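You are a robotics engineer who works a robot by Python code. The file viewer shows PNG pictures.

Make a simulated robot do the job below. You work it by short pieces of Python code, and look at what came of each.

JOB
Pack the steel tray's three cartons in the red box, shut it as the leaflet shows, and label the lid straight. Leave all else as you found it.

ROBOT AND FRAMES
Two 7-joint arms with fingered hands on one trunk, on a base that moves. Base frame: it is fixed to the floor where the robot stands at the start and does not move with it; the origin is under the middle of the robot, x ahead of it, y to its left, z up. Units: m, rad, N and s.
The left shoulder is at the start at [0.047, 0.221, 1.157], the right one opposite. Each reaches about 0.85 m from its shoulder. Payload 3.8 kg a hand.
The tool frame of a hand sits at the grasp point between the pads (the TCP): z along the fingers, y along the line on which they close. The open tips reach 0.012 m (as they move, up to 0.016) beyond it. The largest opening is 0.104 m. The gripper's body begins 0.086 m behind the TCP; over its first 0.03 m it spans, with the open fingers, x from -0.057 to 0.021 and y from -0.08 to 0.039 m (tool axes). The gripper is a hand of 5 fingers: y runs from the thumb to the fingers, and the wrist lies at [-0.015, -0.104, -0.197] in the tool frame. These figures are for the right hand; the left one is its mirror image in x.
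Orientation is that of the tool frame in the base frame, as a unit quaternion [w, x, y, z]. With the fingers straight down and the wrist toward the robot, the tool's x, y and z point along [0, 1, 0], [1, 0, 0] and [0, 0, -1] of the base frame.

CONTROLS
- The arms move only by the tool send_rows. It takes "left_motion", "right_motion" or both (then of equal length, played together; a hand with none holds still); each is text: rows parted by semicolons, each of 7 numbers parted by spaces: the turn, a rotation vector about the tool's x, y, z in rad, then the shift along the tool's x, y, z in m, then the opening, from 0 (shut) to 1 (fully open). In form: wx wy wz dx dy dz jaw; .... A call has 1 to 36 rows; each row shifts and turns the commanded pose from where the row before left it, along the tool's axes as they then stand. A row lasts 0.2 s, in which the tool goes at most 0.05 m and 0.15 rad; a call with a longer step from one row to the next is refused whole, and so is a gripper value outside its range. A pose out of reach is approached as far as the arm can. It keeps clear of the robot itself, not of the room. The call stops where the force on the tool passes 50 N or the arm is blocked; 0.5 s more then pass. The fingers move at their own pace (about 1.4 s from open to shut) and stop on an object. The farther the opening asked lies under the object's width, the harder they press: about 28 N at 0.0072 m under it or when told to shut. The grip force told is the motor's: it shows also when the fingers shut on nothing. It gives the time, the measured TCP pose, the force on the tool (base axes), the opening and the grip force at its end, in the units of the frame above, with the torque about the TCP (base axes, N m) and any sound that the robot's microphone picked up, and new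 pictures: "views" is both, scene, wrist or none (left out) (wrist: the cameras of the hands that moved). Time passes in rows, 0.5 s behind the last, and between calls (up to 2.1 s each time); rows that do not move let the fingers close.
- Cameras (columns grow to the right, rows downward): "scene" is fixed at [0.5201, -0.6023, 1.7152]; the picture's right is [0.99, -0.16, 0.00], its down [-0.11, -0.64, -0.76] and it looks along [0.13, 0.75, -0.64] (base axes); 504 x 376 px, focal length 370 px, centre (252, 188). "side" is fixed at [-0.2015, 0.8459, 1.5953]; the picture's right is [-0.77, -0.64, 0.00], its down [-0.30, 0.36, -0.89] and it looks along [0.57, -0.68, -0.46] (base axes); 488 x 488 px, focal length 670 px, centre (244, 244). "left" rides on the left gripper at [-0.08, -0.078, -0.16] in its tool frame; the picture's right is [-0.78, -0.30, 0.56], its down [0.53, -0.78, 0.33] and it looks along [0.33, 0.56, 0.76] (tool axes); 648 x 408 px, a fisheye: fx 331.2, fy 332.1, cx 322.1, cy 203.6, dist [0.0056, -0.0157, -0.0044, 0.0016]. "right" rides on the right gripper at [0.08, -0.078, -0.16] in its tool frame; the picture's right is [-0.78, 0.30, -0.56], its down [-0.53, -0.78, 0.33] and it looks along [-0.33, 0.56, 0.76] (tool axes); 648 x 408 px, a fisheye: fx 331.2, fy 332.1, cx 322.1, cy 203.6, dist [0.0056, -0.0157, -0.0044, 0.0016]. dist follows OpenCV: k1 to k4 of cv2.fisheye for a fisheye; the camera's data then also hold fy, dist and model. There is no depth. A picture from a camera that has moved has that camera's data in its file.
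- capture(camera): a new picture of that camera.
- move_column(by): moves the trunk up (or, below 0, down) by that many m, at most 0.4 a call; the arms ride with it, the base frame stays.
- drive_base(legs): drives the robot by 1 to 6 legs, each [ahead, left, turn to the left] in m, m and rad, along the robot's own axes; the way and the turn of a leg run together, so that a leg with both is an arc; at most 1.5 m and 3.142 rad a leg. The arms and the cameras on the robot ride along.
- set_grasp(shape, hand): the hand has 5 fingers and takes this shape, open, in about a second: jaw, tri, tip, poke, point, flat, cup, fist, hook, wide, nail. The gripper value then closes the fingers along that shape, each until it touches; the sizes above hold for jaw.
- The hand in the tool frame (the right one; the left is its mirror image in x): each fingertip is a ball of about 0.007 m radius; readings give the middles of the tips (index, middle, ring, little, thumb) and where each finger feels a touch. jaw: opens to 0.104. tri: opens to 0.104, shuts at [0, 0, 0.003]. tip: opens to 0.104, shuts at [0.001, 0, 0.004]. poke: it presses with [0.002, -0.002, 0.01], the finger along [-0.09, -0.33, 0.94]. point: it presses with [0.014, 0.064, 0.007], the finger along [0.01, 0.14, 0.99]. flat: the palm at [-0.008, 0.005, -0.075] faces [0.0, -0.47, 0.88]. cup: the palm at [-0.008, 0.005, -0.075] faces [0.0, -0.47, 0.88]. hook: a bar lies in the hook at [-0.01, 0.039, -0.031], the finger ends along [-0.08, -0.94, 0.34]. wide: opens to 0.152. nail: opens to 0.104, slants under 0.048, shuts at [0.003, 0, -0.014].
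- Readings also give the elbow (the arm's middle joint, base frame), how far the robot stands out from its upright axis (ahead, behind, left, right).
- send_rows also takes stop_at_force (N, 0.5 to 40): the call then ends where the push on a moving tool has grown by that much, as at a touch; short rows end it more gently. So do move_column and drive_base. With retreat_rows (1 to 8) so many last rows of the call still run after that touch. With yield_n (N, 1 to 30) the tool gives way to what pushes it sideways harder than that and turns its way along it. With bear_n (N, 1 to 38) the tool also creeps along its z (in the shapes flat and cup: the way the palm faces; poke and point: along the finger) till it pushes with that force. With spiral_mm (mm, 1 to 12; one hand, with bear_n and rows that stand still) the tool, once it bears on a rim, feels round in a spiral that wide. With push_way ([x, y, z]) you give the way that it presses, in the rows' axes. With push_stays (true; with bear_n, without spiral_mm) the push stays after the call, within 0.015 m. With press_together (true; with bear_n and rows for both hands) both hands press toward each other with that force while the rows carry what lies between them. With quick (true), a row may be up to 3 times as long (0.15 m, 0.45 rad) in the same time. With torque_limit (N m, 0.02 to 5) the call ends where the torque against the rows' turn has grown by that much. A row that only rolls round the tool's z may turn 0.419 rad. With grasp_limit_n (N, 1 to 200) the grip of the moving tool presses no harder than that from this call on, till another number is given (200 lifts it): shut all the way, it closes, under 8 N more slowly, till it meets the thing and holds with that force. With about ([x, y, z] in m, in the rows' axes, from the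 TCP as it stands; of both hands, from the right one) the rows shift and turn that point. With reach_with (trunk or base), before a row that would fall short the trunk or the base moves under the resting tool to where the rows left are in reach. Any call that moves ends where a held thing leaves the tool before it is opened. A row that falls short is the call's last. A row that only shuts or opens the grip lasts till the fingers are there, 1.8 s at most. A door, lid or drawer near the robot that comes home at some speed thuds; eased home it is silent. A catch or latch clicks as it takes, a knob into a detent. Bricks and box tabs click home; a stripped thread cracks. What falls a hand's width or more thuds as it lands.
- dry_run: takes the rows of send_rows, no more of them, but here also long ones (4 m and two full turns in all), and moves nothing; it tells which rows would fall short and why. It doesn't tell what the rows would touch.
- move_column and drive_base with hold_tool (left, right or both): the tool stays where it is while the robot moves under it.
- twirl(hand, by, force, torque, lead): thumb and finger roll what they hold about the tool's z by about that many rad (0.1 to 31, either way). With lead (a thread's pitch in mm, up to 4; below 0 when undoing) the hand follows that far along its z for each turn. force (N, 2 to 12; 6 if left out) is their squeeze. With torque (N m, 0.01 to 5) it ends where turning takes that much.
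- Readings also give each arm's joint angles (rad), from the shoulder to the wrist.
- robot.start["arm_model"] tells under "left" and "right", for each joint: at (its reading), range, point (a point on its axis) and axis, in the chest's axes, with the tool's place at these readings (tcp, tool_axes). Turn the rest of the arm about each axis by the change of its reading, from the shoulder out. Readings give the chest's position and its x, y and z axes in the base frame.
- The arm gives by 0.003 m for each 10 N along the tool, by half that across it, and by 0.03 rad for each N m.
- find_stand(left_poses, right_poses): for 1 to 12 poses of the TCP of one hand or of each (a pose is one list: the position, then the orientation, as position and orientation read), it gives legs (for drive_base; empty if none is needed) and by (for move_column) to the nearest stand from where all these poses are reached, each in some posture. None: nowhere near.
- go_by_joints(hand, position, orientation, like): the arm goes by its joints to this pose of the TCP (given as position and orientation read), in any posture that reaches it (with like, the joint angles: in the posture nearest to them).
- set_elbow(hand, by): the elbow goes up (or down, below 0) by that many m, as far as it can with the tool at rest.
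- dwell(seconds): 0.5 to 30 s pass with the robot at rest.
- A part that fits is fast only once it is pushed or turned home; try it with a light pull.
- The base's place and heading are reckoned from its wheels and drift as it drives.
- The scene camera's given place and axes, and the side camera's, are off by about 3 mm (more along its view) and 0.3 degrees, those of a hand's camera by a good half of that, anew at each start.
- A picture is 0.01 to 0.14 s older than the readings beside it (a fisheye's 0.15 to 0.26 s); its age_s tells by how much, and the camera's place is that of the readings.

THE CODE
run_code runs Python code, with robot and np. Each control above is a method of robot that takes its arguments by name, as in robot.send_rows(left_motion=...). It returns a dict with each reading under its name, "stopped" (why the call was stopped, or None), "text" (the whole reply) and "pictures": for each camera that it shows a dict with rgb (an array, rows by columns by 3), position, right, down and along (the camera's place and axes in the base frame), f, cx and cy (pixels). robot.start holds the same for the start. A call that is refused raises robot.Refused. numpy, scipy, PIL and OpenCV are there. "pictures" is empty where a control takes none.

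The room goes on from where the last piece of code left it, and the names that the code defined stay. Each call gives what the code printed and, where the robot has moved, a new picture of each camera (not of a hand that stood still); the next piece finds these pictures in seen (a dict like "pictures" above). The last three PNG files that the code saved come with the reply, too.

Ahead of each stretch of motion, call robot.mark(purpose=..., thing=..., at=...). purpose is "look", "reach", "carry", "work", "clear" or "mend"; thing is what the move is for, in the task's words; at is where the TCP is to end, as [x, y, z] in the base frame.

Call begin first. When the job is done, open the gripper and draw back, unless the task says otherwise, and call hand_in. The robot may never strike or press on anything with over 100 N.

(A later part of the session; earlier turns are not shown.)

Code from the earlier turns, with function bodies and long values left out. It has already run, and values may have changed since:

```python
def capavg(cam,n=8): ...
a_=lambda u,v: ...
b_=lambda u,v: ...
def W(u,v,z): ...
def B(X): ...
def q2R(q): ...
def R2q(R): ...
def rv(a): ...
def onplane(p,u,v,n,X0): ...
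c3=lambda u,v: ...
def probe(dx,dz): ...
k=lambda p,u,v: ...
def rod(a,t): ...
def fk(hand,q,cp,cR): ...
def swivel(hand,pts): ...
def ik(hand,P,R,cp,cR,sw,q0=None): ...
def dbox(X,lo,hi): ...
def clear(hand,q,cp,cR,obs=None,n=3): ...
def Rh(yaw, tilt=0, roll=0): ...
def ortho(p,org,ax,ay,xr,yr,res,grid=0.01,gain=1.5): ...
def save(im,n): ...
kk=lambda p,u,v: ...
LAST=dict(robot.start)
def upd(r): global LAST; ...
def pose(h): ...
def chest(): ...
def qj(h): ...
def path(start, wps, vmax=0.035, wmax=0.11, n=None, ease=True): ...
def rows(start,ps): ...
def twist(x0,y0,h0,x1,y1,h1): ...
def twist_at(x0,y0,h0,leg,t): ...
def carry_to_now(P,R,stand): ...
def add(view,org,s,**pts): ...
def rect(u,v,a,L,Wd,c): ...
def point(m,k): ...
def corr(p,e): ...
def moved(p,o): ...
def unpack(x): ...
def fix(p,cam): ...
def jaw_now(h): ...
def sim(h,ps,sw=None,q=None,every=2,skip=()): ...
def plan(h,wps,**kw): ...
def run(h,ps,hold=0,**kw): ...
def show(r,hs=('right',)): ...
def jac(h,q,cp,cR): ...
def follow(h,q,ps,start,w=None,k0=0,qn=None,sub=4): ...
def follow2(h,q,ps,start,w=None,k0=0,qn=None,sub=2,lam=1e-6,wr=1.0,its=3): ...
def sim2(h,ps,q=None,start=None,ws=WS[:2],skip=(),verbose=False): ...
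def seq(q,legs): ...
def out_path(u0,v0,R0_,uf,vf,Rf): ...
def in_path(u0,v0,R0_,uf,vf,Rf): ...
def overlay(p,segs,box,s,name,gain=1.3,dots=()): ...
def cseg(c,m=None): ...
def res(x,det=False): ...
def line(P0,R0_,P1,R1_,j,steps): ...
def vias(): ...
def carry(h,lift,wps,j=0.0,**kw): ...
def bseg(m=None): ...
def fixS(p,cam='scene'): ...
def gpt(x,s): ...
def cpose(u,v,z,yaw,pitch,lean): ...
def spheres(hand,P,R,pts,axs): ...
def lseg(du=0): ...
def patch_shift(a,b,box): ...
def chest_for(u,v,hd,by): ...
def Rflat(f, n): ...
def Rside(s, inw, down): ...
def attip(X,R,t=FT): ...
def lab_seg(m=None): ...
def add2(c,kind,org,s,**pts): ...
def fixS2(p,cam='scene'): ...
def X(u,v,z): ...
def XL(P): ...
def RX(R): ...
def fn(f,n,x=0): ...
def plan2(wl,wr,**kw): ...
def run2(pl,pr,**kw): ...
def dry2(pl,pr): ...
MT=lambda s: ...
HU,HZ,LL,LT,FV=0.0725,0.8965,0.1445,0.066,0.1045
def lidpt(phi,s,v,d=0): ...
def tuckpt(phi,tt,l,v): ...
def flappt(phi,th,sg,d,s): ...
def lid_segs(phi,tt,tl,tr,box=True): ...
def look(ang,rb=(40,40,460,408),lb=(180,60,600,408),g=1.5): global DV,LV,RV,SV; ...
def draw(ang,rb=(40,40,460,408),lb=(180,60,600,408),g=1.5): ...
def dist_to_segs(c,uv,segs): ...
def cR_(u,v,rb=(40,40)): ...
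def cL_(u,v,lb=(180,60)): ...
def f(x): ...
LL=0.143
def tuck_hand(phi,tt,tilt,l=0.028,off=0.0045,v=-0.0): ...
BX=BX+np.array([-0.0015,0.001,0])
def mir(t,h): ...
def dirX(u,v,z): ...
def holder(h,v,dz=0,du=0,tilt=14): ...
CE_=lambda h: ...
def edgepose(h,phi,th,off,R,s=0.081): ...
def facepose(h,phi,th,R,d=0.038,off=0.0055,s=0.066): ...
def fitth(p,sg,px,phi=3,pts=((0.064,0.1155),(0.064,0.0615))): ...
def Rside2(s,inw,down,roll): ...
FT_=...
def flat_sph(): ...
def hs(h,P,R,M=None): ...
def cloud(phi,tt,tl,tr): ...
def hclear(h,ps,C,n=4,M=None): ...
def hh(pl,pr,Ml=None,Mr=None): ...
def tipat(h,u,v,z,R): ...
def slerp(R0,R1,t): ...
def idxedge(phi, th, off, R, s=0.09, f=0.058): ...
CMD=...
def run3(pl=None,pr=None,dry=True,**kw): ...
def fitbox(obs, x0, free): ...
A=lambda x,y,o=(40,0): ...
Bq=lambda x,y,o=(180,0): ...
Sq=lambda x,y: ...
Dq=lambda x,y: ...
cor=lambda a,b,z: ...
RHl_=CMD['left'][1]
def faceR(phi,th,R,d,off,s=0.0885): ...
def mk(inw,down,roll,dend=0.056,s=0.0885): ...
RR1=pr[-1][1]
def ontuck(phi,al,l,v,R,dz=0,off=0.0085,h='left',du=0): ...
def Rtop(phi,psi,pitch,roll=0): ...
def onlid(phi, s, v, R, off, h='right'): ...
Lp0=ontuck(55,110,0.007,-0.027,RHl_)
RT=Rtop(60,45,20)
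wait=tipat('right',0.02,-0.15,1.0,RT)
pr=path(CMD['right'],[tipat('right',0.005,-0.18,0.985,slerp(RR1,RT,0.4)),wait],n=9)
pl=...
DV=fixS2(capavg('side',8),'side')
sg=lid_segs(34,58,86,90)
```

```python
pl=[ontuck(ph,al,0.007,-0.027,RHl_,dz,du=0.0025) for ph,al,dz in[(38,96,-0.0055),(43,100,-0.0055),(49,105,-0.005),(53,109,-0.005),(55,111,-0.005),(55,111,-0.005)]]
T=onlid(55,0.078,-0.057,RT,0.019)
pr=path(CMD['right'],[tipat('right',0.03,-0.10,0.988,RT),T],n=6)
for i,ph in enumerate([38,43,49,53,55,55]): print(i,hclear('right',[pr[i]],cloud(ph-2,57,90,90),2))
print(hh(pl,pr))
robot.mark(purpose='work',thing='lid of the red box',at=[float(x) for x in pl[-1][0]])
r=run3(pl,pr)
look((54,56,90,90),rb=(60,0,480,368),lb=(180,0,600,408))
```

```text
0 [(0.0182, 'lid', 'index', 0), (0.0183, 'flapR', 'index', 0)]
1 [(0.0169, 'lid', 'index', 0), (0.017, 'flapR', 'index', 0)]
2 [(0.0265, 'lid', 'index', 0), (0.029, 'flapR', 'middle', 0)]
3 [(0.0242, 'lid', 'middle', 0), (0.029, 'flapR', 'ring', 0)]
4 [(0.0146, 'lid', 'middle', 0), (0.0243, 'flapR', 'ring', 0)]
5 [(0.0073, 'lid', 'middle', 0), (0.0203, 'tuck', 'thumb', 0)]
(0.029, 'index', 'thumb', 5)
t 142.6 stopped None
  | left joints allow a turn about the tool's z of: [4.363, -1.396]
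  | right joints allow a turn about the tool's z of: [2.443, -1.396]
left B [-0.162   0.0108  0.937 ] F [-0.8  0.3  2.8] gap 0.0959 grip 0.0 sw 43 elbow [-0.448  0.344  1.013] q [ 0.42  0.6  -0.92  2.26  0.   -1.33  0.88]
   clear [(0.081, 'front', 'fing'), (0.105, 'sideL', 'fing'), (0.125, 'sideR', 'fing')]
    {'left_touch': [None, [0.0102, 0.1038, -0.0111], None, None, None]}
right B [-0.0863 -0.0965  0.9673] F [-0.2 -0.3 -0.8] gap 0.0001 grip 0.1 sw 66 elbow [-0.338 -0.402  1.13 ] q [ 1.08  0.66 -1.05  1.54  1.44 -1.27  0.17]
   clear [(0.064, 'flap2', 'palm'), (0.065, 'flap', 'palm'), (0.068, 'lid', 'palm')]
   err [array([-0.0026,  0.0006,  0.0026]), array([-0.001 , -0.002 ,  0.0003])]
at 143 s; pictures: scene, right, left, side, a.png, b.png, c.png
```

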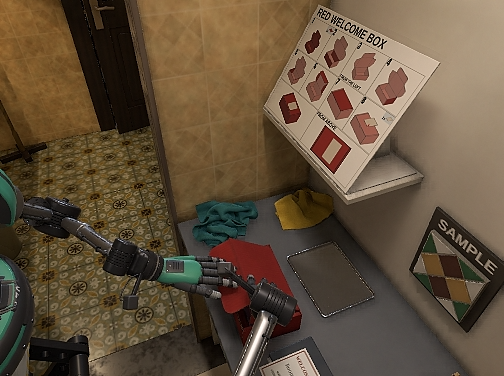

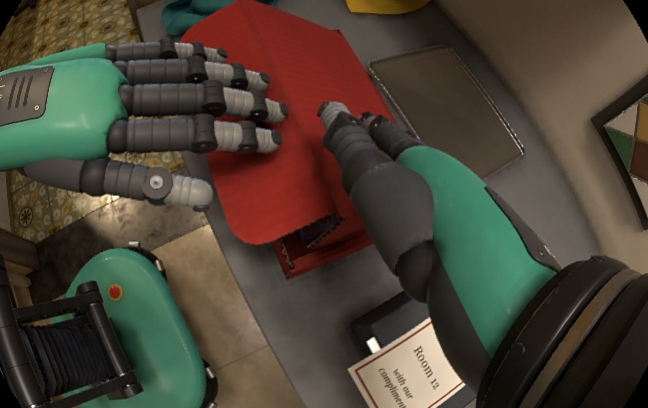

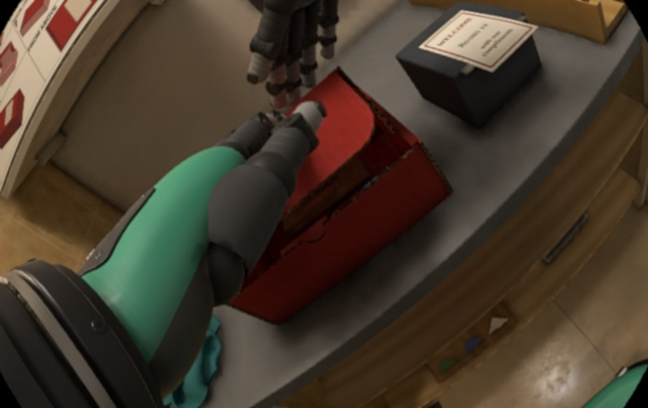

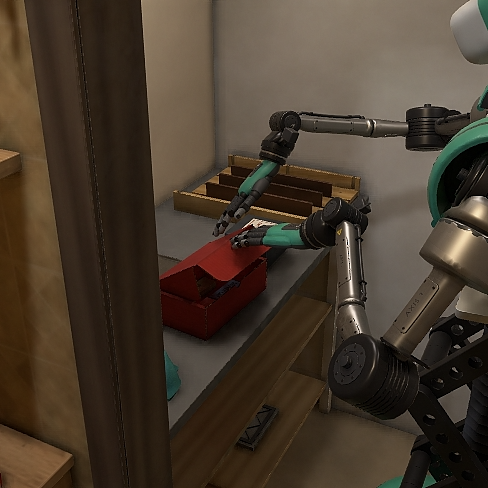

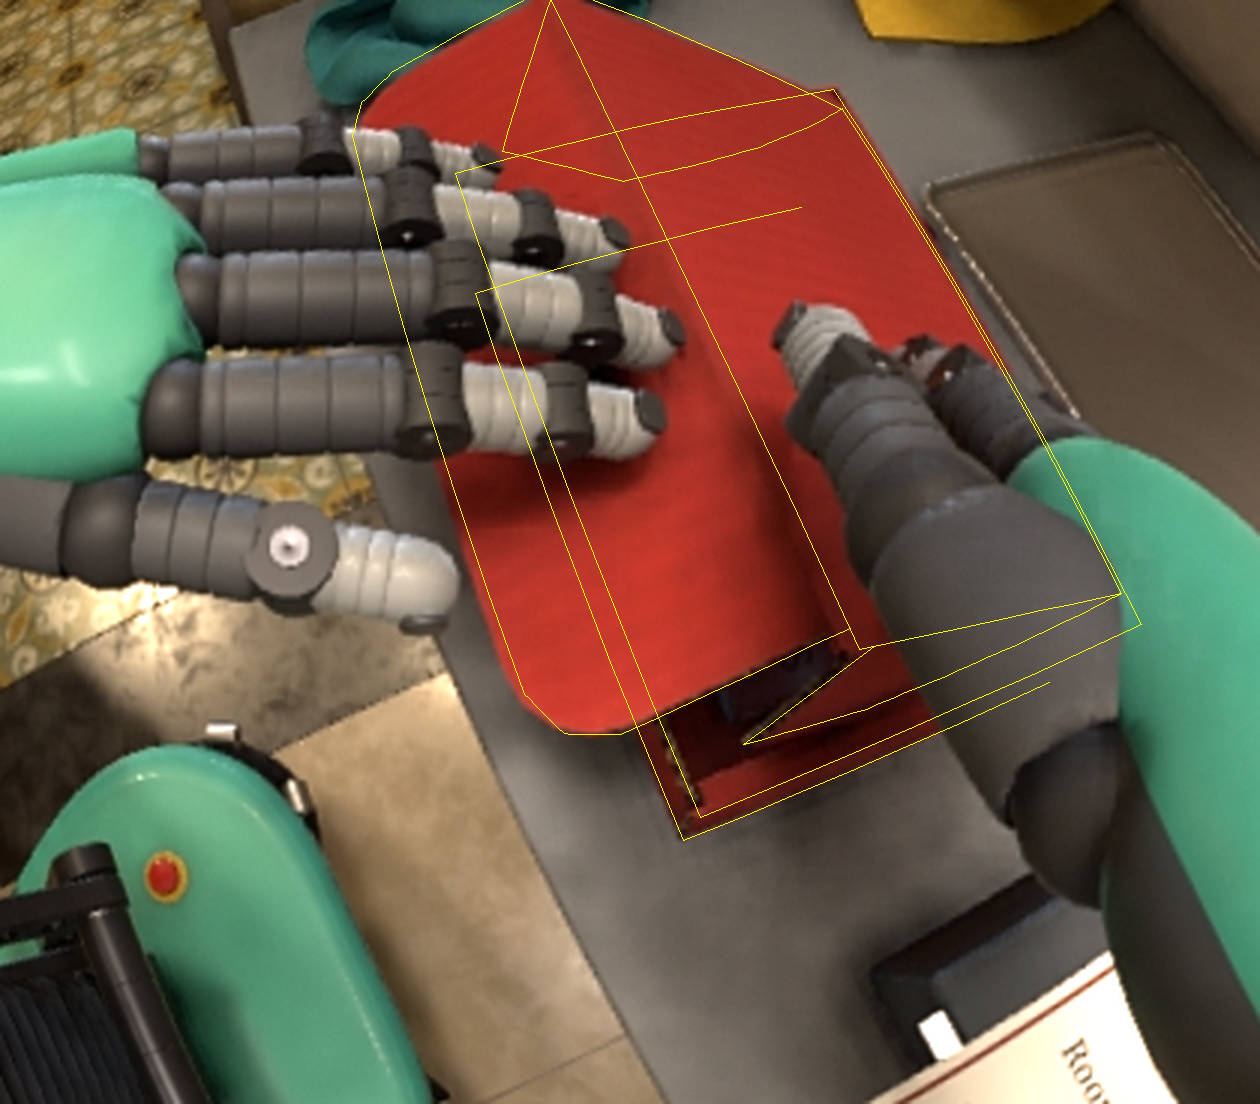

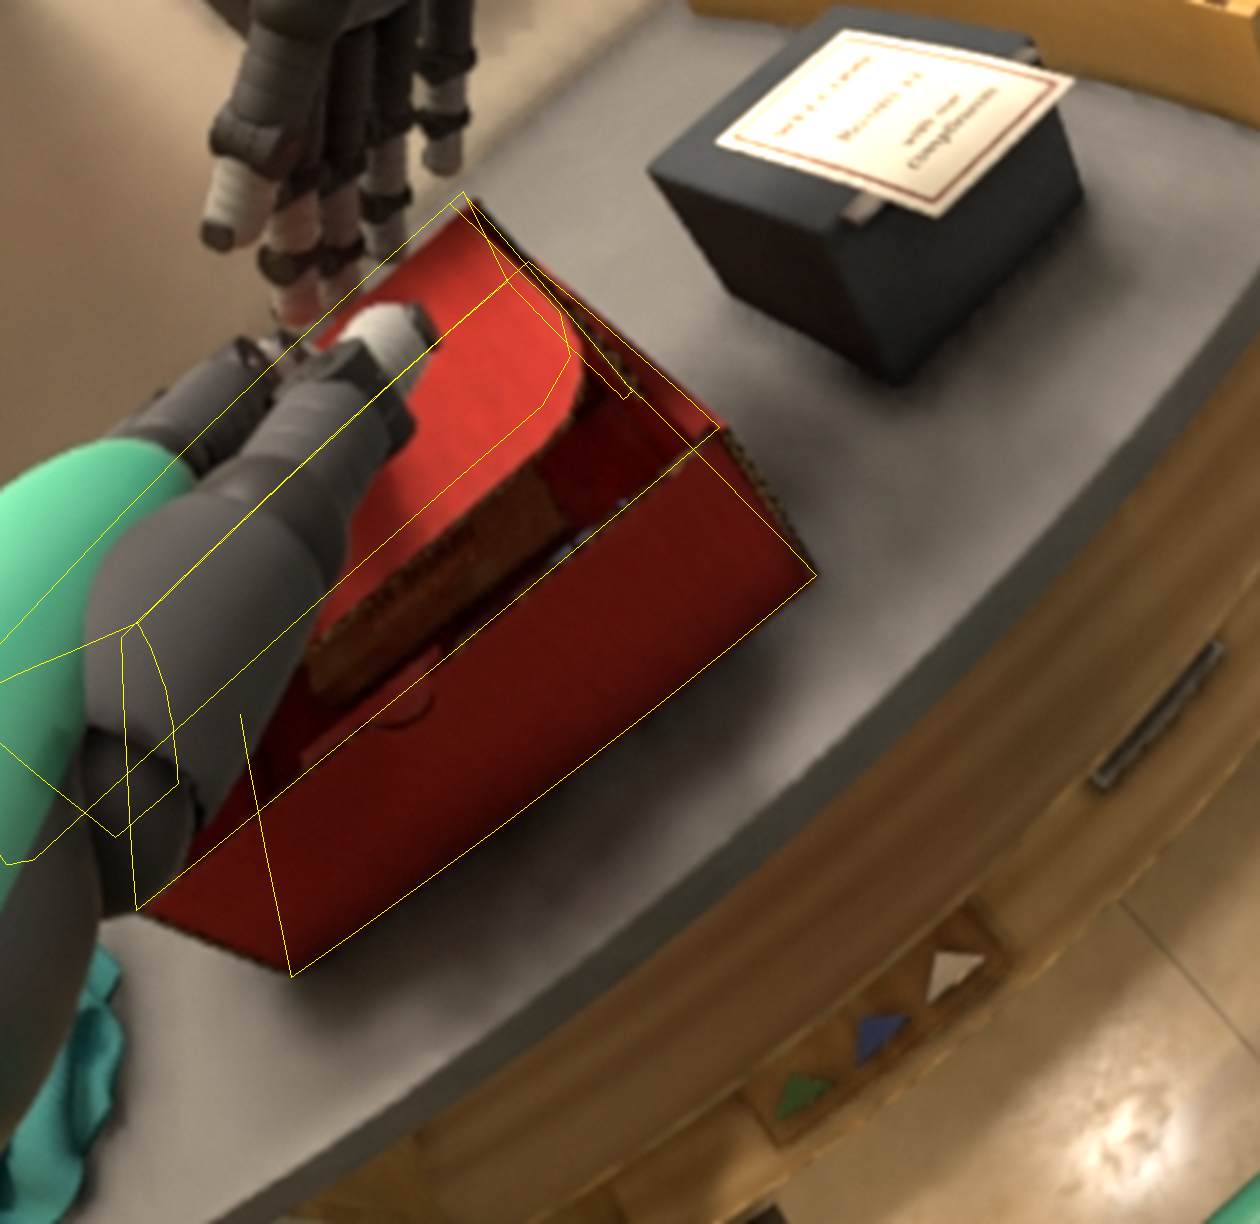

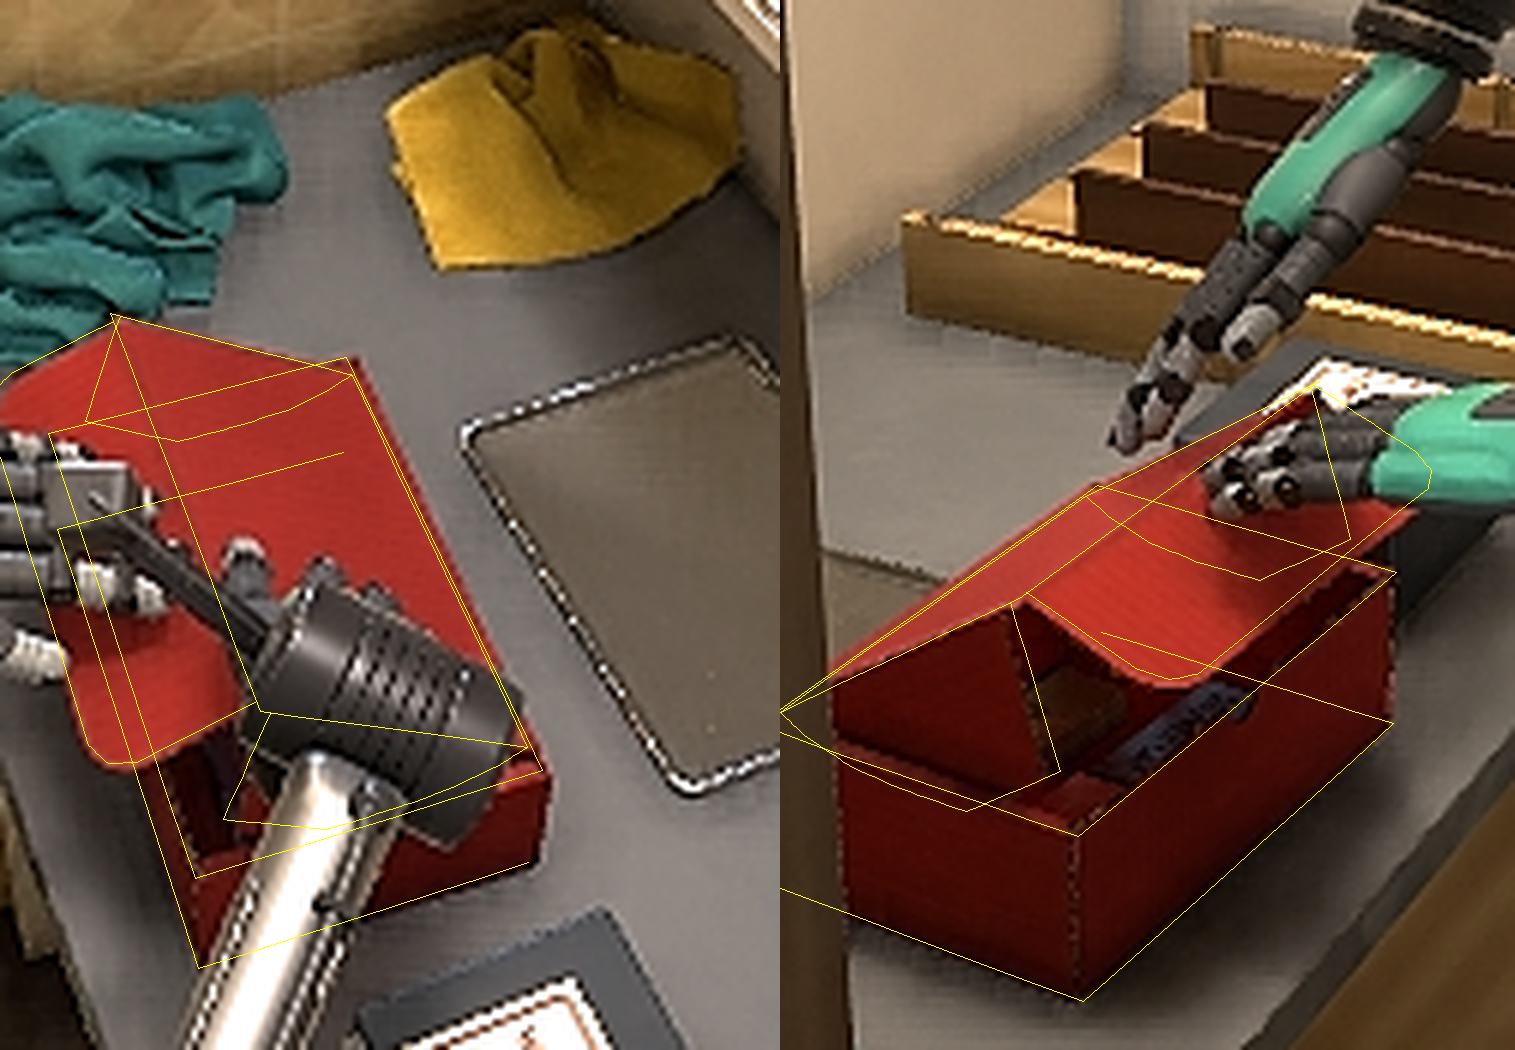

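```python
BX[0]+=0.001
tp=lambda ph,off:onlid(ph,0.078,-0.057,RT,off)
L=lambda ph,al,l,off,dz=0,v=-0.025:ontuck(ph,al,l,v,RHl_,dz,off=off,du=0.0015)
pl=[CMD['left'],CMD['left'],L(56,109,0.009,0.011),L(56,108,0.028,0.017),L(56,108,0.05,0.014),L(56,112,0.055,0.008),L(57,124,0.054,0.007),L(57,138,0.052,0.0065),L(57,152,0.050,0.0065),L(57,164,0.0485,0.0065),L(57,172,0.0475,0.0065),L(57,175,0.047,0.0065)]
pr=[tp(55,0.013),tp(55.5,0.007),tp(56,0.004)]+[tp(56,0.004)]*2+[tp(56.5,0.004)]+[tp(57,0.004)]*3+[tp(57,0.0035),tp(57,0.003),tp(57,0.003)]
print(hh(pl,pr),hclear('left',pl[-1:],cloud(57,118,90,90))); print(sim2('left',pl,skip=('lid','flap','flap2')).round(2))
robot.mark(purpose='work',thing='tuck flap of the red box',at=[float(x) for x in pl[-1][0]])
r=run3(pl,pr)
look((57,117,90,90),rb=(60,0,480,368),lb=(180,0,600,408))
for h in ['left','right']:
    P,R=pose(h); print(h,[XL(P+R@np.array(t)).round(4) for t in LAST[h+'_fingertips']])
```

```text
(0.016, 'index', 'thumb', 2) [(-0.0039, 'tuck', 'middle', 0), (0.0257, 'rim', 'index', 0), (0.0348, 'lid', 'middle', 0), (0.0517, 'flapR', 'index', 0)]
  sim left sw 43 43 44 44 q2max 0.68 q4 2.16 2.37 q6 -1.36 miss 0.0 [(0.038, 'front', 'fing', 11), (0.073, 'sideL', 'fing', 11), (0.084, 'table', 'fing', 11)]
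  sim left sw 43 42 43 43 q2max 0.68 q4 2.16 2.37 q6 -1.36 miss 0.0 [(0.038, 'front', 'fing', 11), (0.073, 'sideL', 'fing', 11), (0.084, 'table', 'fing', 11)]
[ 0.37  0.63 -0.98  2.16 -0.08 -1.19  0.95]
t 145.5 stopped None
  | left joints allow a turn about the tool's z of: [4.363, -1.571]
  | right joints allow a turn about the tool's z of: [2.618, -1.396]
left B [-0.1659  0.0135  0.8842] F [-3.3  0.9  0.7] gap 0.0959 grip 0.1 sw 43 elbow [-0.467  0.349  1.012] q [ 0.35  0.62 -0.97  2.17 -0.1  -1.19  0.94]
   clear [(0.041, 'front', 'fing'), (0.075, 'sideL', 'fing'), (0.086, 'table', 'fing')]
    {'left_touch': [None, [0.0122, 0.1124, -0.0168], None, None, None]}
right B [-0.0957 -0.0964  0.9528] F [ 2.8 -1.5  1.9] gap 0.0001 grip 0.0 sw 68 elbow [-0.344 -0.409  1.129] q [ 1.06  0.69 -1.08  1.58  1.43 -1.22  0.18]
   clear [(0.056, 'sideR', 'fing'), (0.063, 'front', 'fing'), (0.068, 'disp', 'fing')]
    {'right_touch': [None, [-0.011, 0.1058, -0.0143], None, None, None]}
   err [array([-0.003 ,  0.0009,  0.0006]), array([-0.0006, -0.0029,  0.0011])]
left [array([-0.0735, -0.0459,  0.9327]), array([-0.0606, -0.0238,  0.9286]), array([-0.0649, -0.0017,  0.9321]), array([-0.0854,  0.0236,  0.9381]), array([-0.1203, -0.0687,  0.9438])]
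right [array([-0.0109, -0.0514,  0.9592]), array([ 0.0097, -0.0591,  0.9432]), array([ 0.0194, -0.0818,  0.9421]), array([ 0.0216, -0.1133,  0.9496]), array([-0.0458, -0.0609,  0.9974])]
at 146 s; pictures: scene, right, left, side, a.png, b.png, c.png
```

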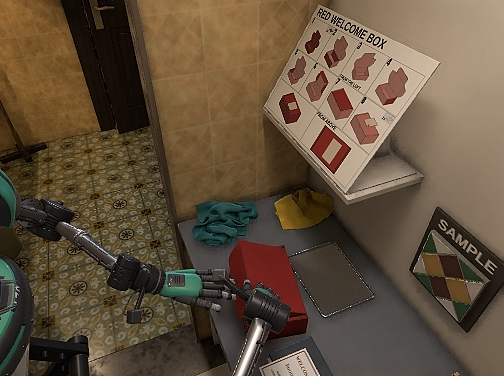

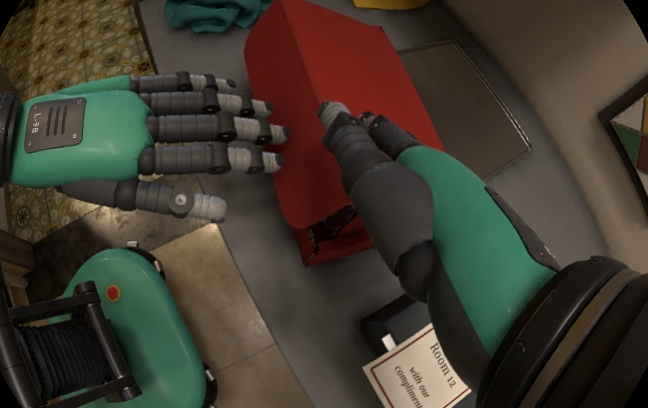

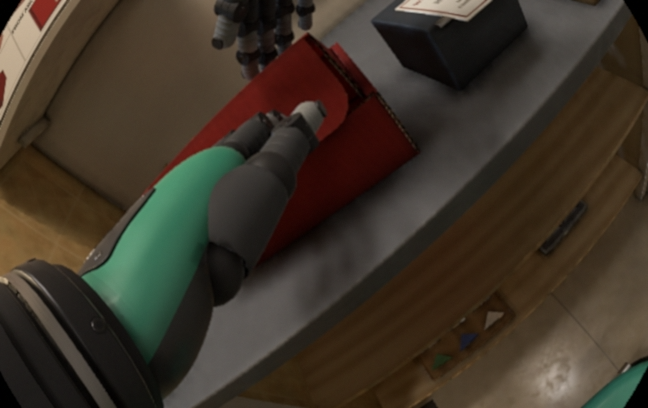

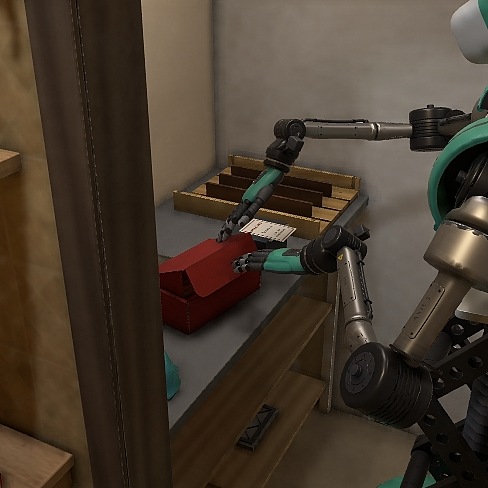

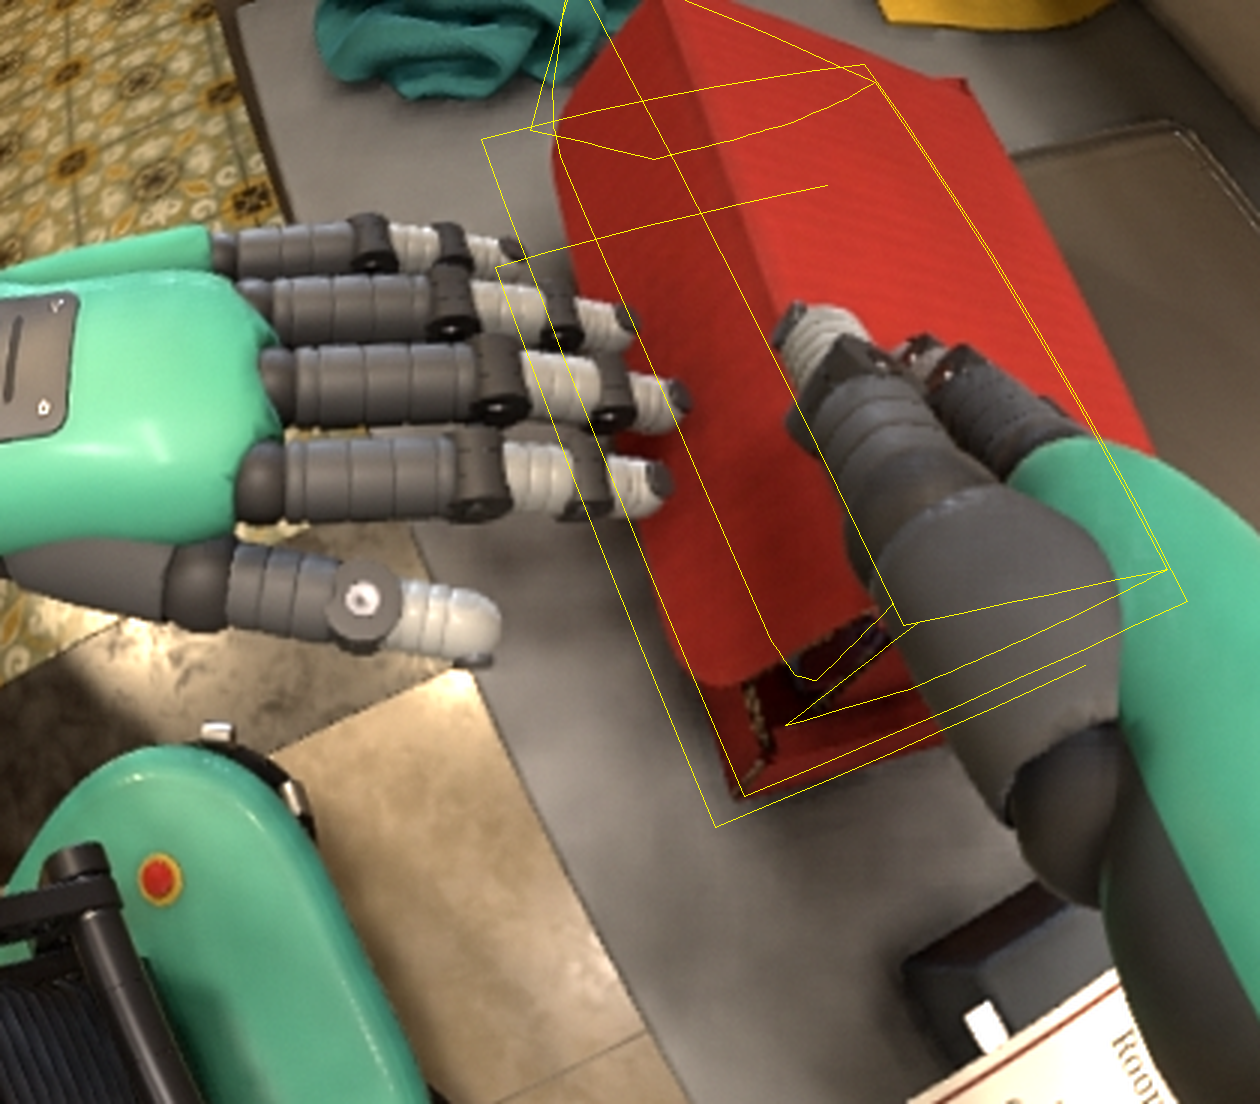

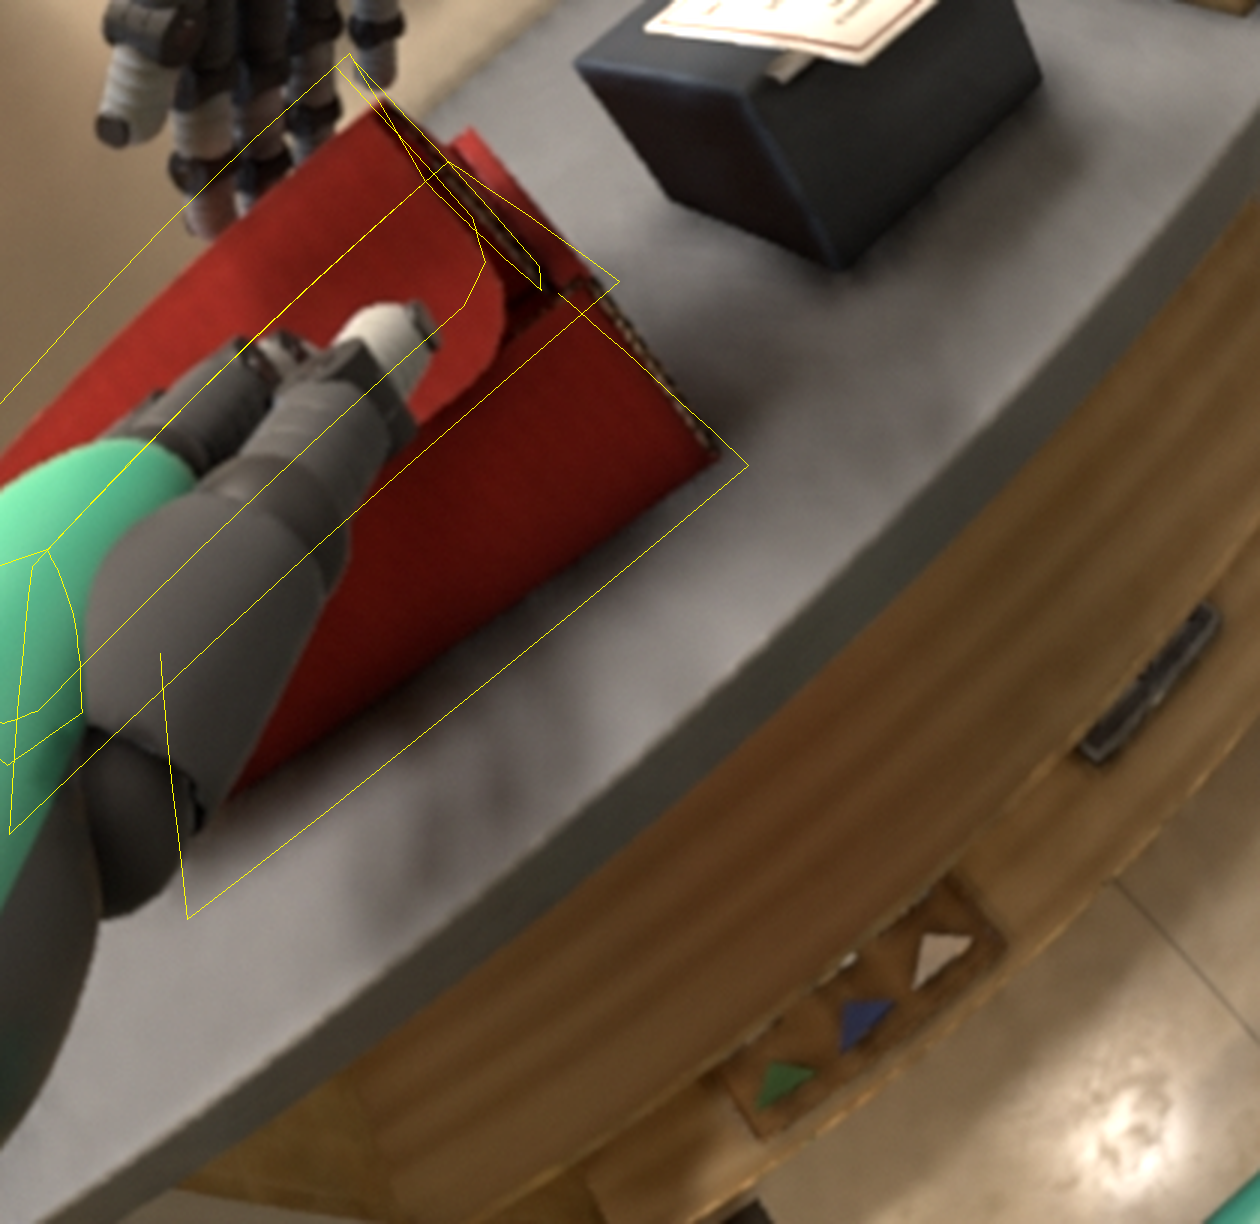

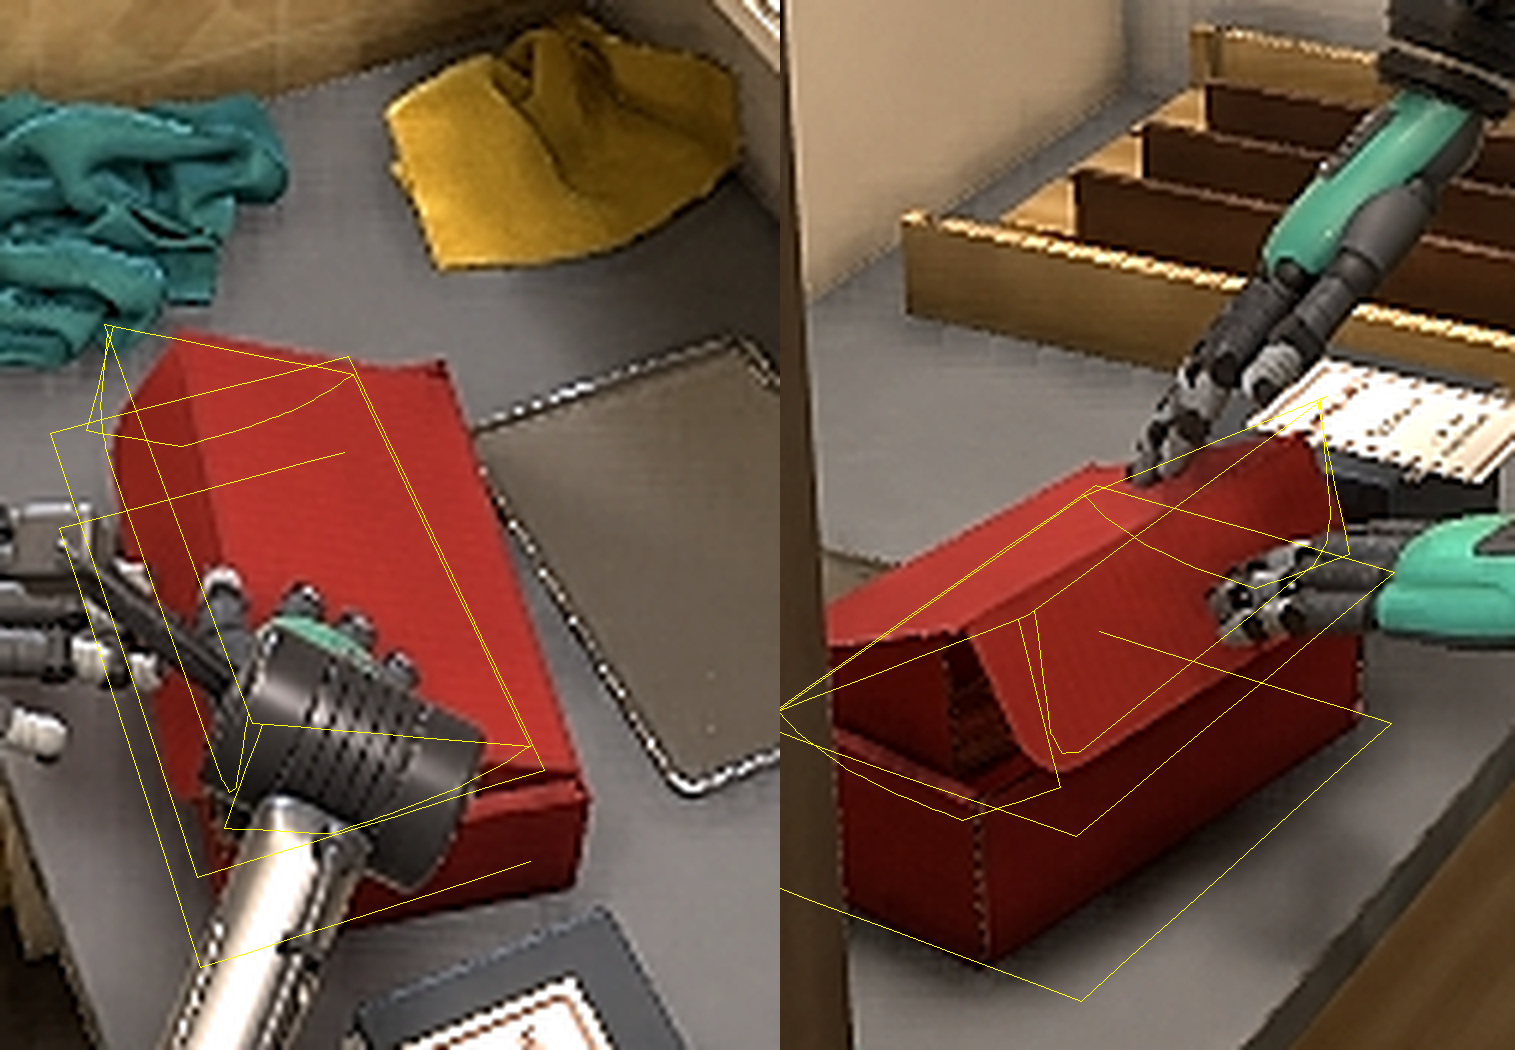

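```python
A2=lambda x,y:A(x,y,(60,0))
tk=lambda l,v:(lambda p:tuckpt(p['phi'],p['al']-p['phi'],l,v))
obs=[(RV,A2(965,78),cor(1,1,1)),(RV,A2(738,800),cor(-1,-1,0)),
 (LV,Bq(470,127),cor(1,-1,1)),(LV,Bq(592,277),cor(-1,-1,1)),(LV,Bq(718,458),cor(-1,-1,0)),(LV,Bq(380,102),lambda p:lidpt(p['phi'],LL,-FV)),
 (SV,Sq(443,360),cor(1,1,1)),(SV,Sq(592,795),cor(1,-1,1)),(SV,Sq(578,885),cor(1,-1,0)),(SV,Sq(178,330),lambda p:lidpt(p['phi'],LL,FV)),
 (DV,Dq(980,805),cor(-1,1,1)),(DV,Dq(985,965),cor(-1,1,0)),(DV,Dq(1360,715),cor(-1,-1,0)),(DV,Dq(1090,465),cor(1,-1,1)),(DV,Dq(955,630),lambda p:lidpt(p['phi'],LL,FV)),(DV,Dq(1305,433),lambda p:lidpt(p['phi'],LL,-FV)),
 (DV,Dq(1040,768),tk(0.061,0.095)),(RV,A2(700,685),tk(0.061,-0.095)),(SV,Sq(115,420),tk(0.061,0.095))]
p=fitbox(obs,dict(u=0.015,v=0.01,yaw=-0.17,phi=62,al=152),['u','v','yaw','phi','al'])
BX[:]=[p['u'],p['v'],p['yaw']]; draw((p['phi'],p['al']-p['phi'],90,90),rb=(60,0,480,368),lb=(180,0,600,408))
for h in ['left','right']:
    P,R=pose(h); print(h,[XL(P+R@np.array(t)).round(4) for t in LAST[h+'_fingertips']])
print('crease',XL(lidpt(p['phi'],LL,0)),'tip',XL(tuckpt(p['phi'],p['al']-p['phi'],LT,0)),'corners',[B(X(0.074,s*0.116,0.83)).round(3) for s in(1,-1)])
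```

```text
{'u': 0.0181, 'v': 0.0115, 'yaw': -0.2226, 'phi': 63.9775, 'al': 147.5626} res [[2.1, 0.7], [0.7, 0.2], [-0.2, 1.0], [-1.9, 0.3], [-0.4, -0.8], [0.0, -0.2], [-1.1, -0.1], [-2.1, -0.5], [-2.5, -0.2], [-1.4, -0.4], [-0.7, -0.1], [-0.2, 0.5], [0.2, 0.6], [0.8, -0.2], [0.1, -0.5], [1.4, -1.0], [0.7, -0.2], [0.7, 0.8], [-1.5, 1.3]]
left [array([-0.0931, -0.0523,  0.9327]), array([-0.0831, -0.0287,  0.9286]), array([-0.0903, -0.0074,  0.9321]), array([-0.114 ,  0.0151,  0.9381]), array([-0.1365, -0.0811,  0.9438])]
right [array([-0.0303, -0.0495,  0.9592]), array([-0.0088, -0.0544,  0.9432]), array([ 0.0037, -0.0757,  0.9421]), array([ 0.01  , -0.1066,  0.9496]), array([-0.0637, -0.0635,  0.9974])]
crease [-0.056   0.      0.9592] tip [-0.0914 -0.      0.9035] corners [array([0.116, 0.108, 0.83 ]), array([ 0.065, -0.118,  0.83 ])]
at 146 s; pictures: a.png, b.png, c.png
```

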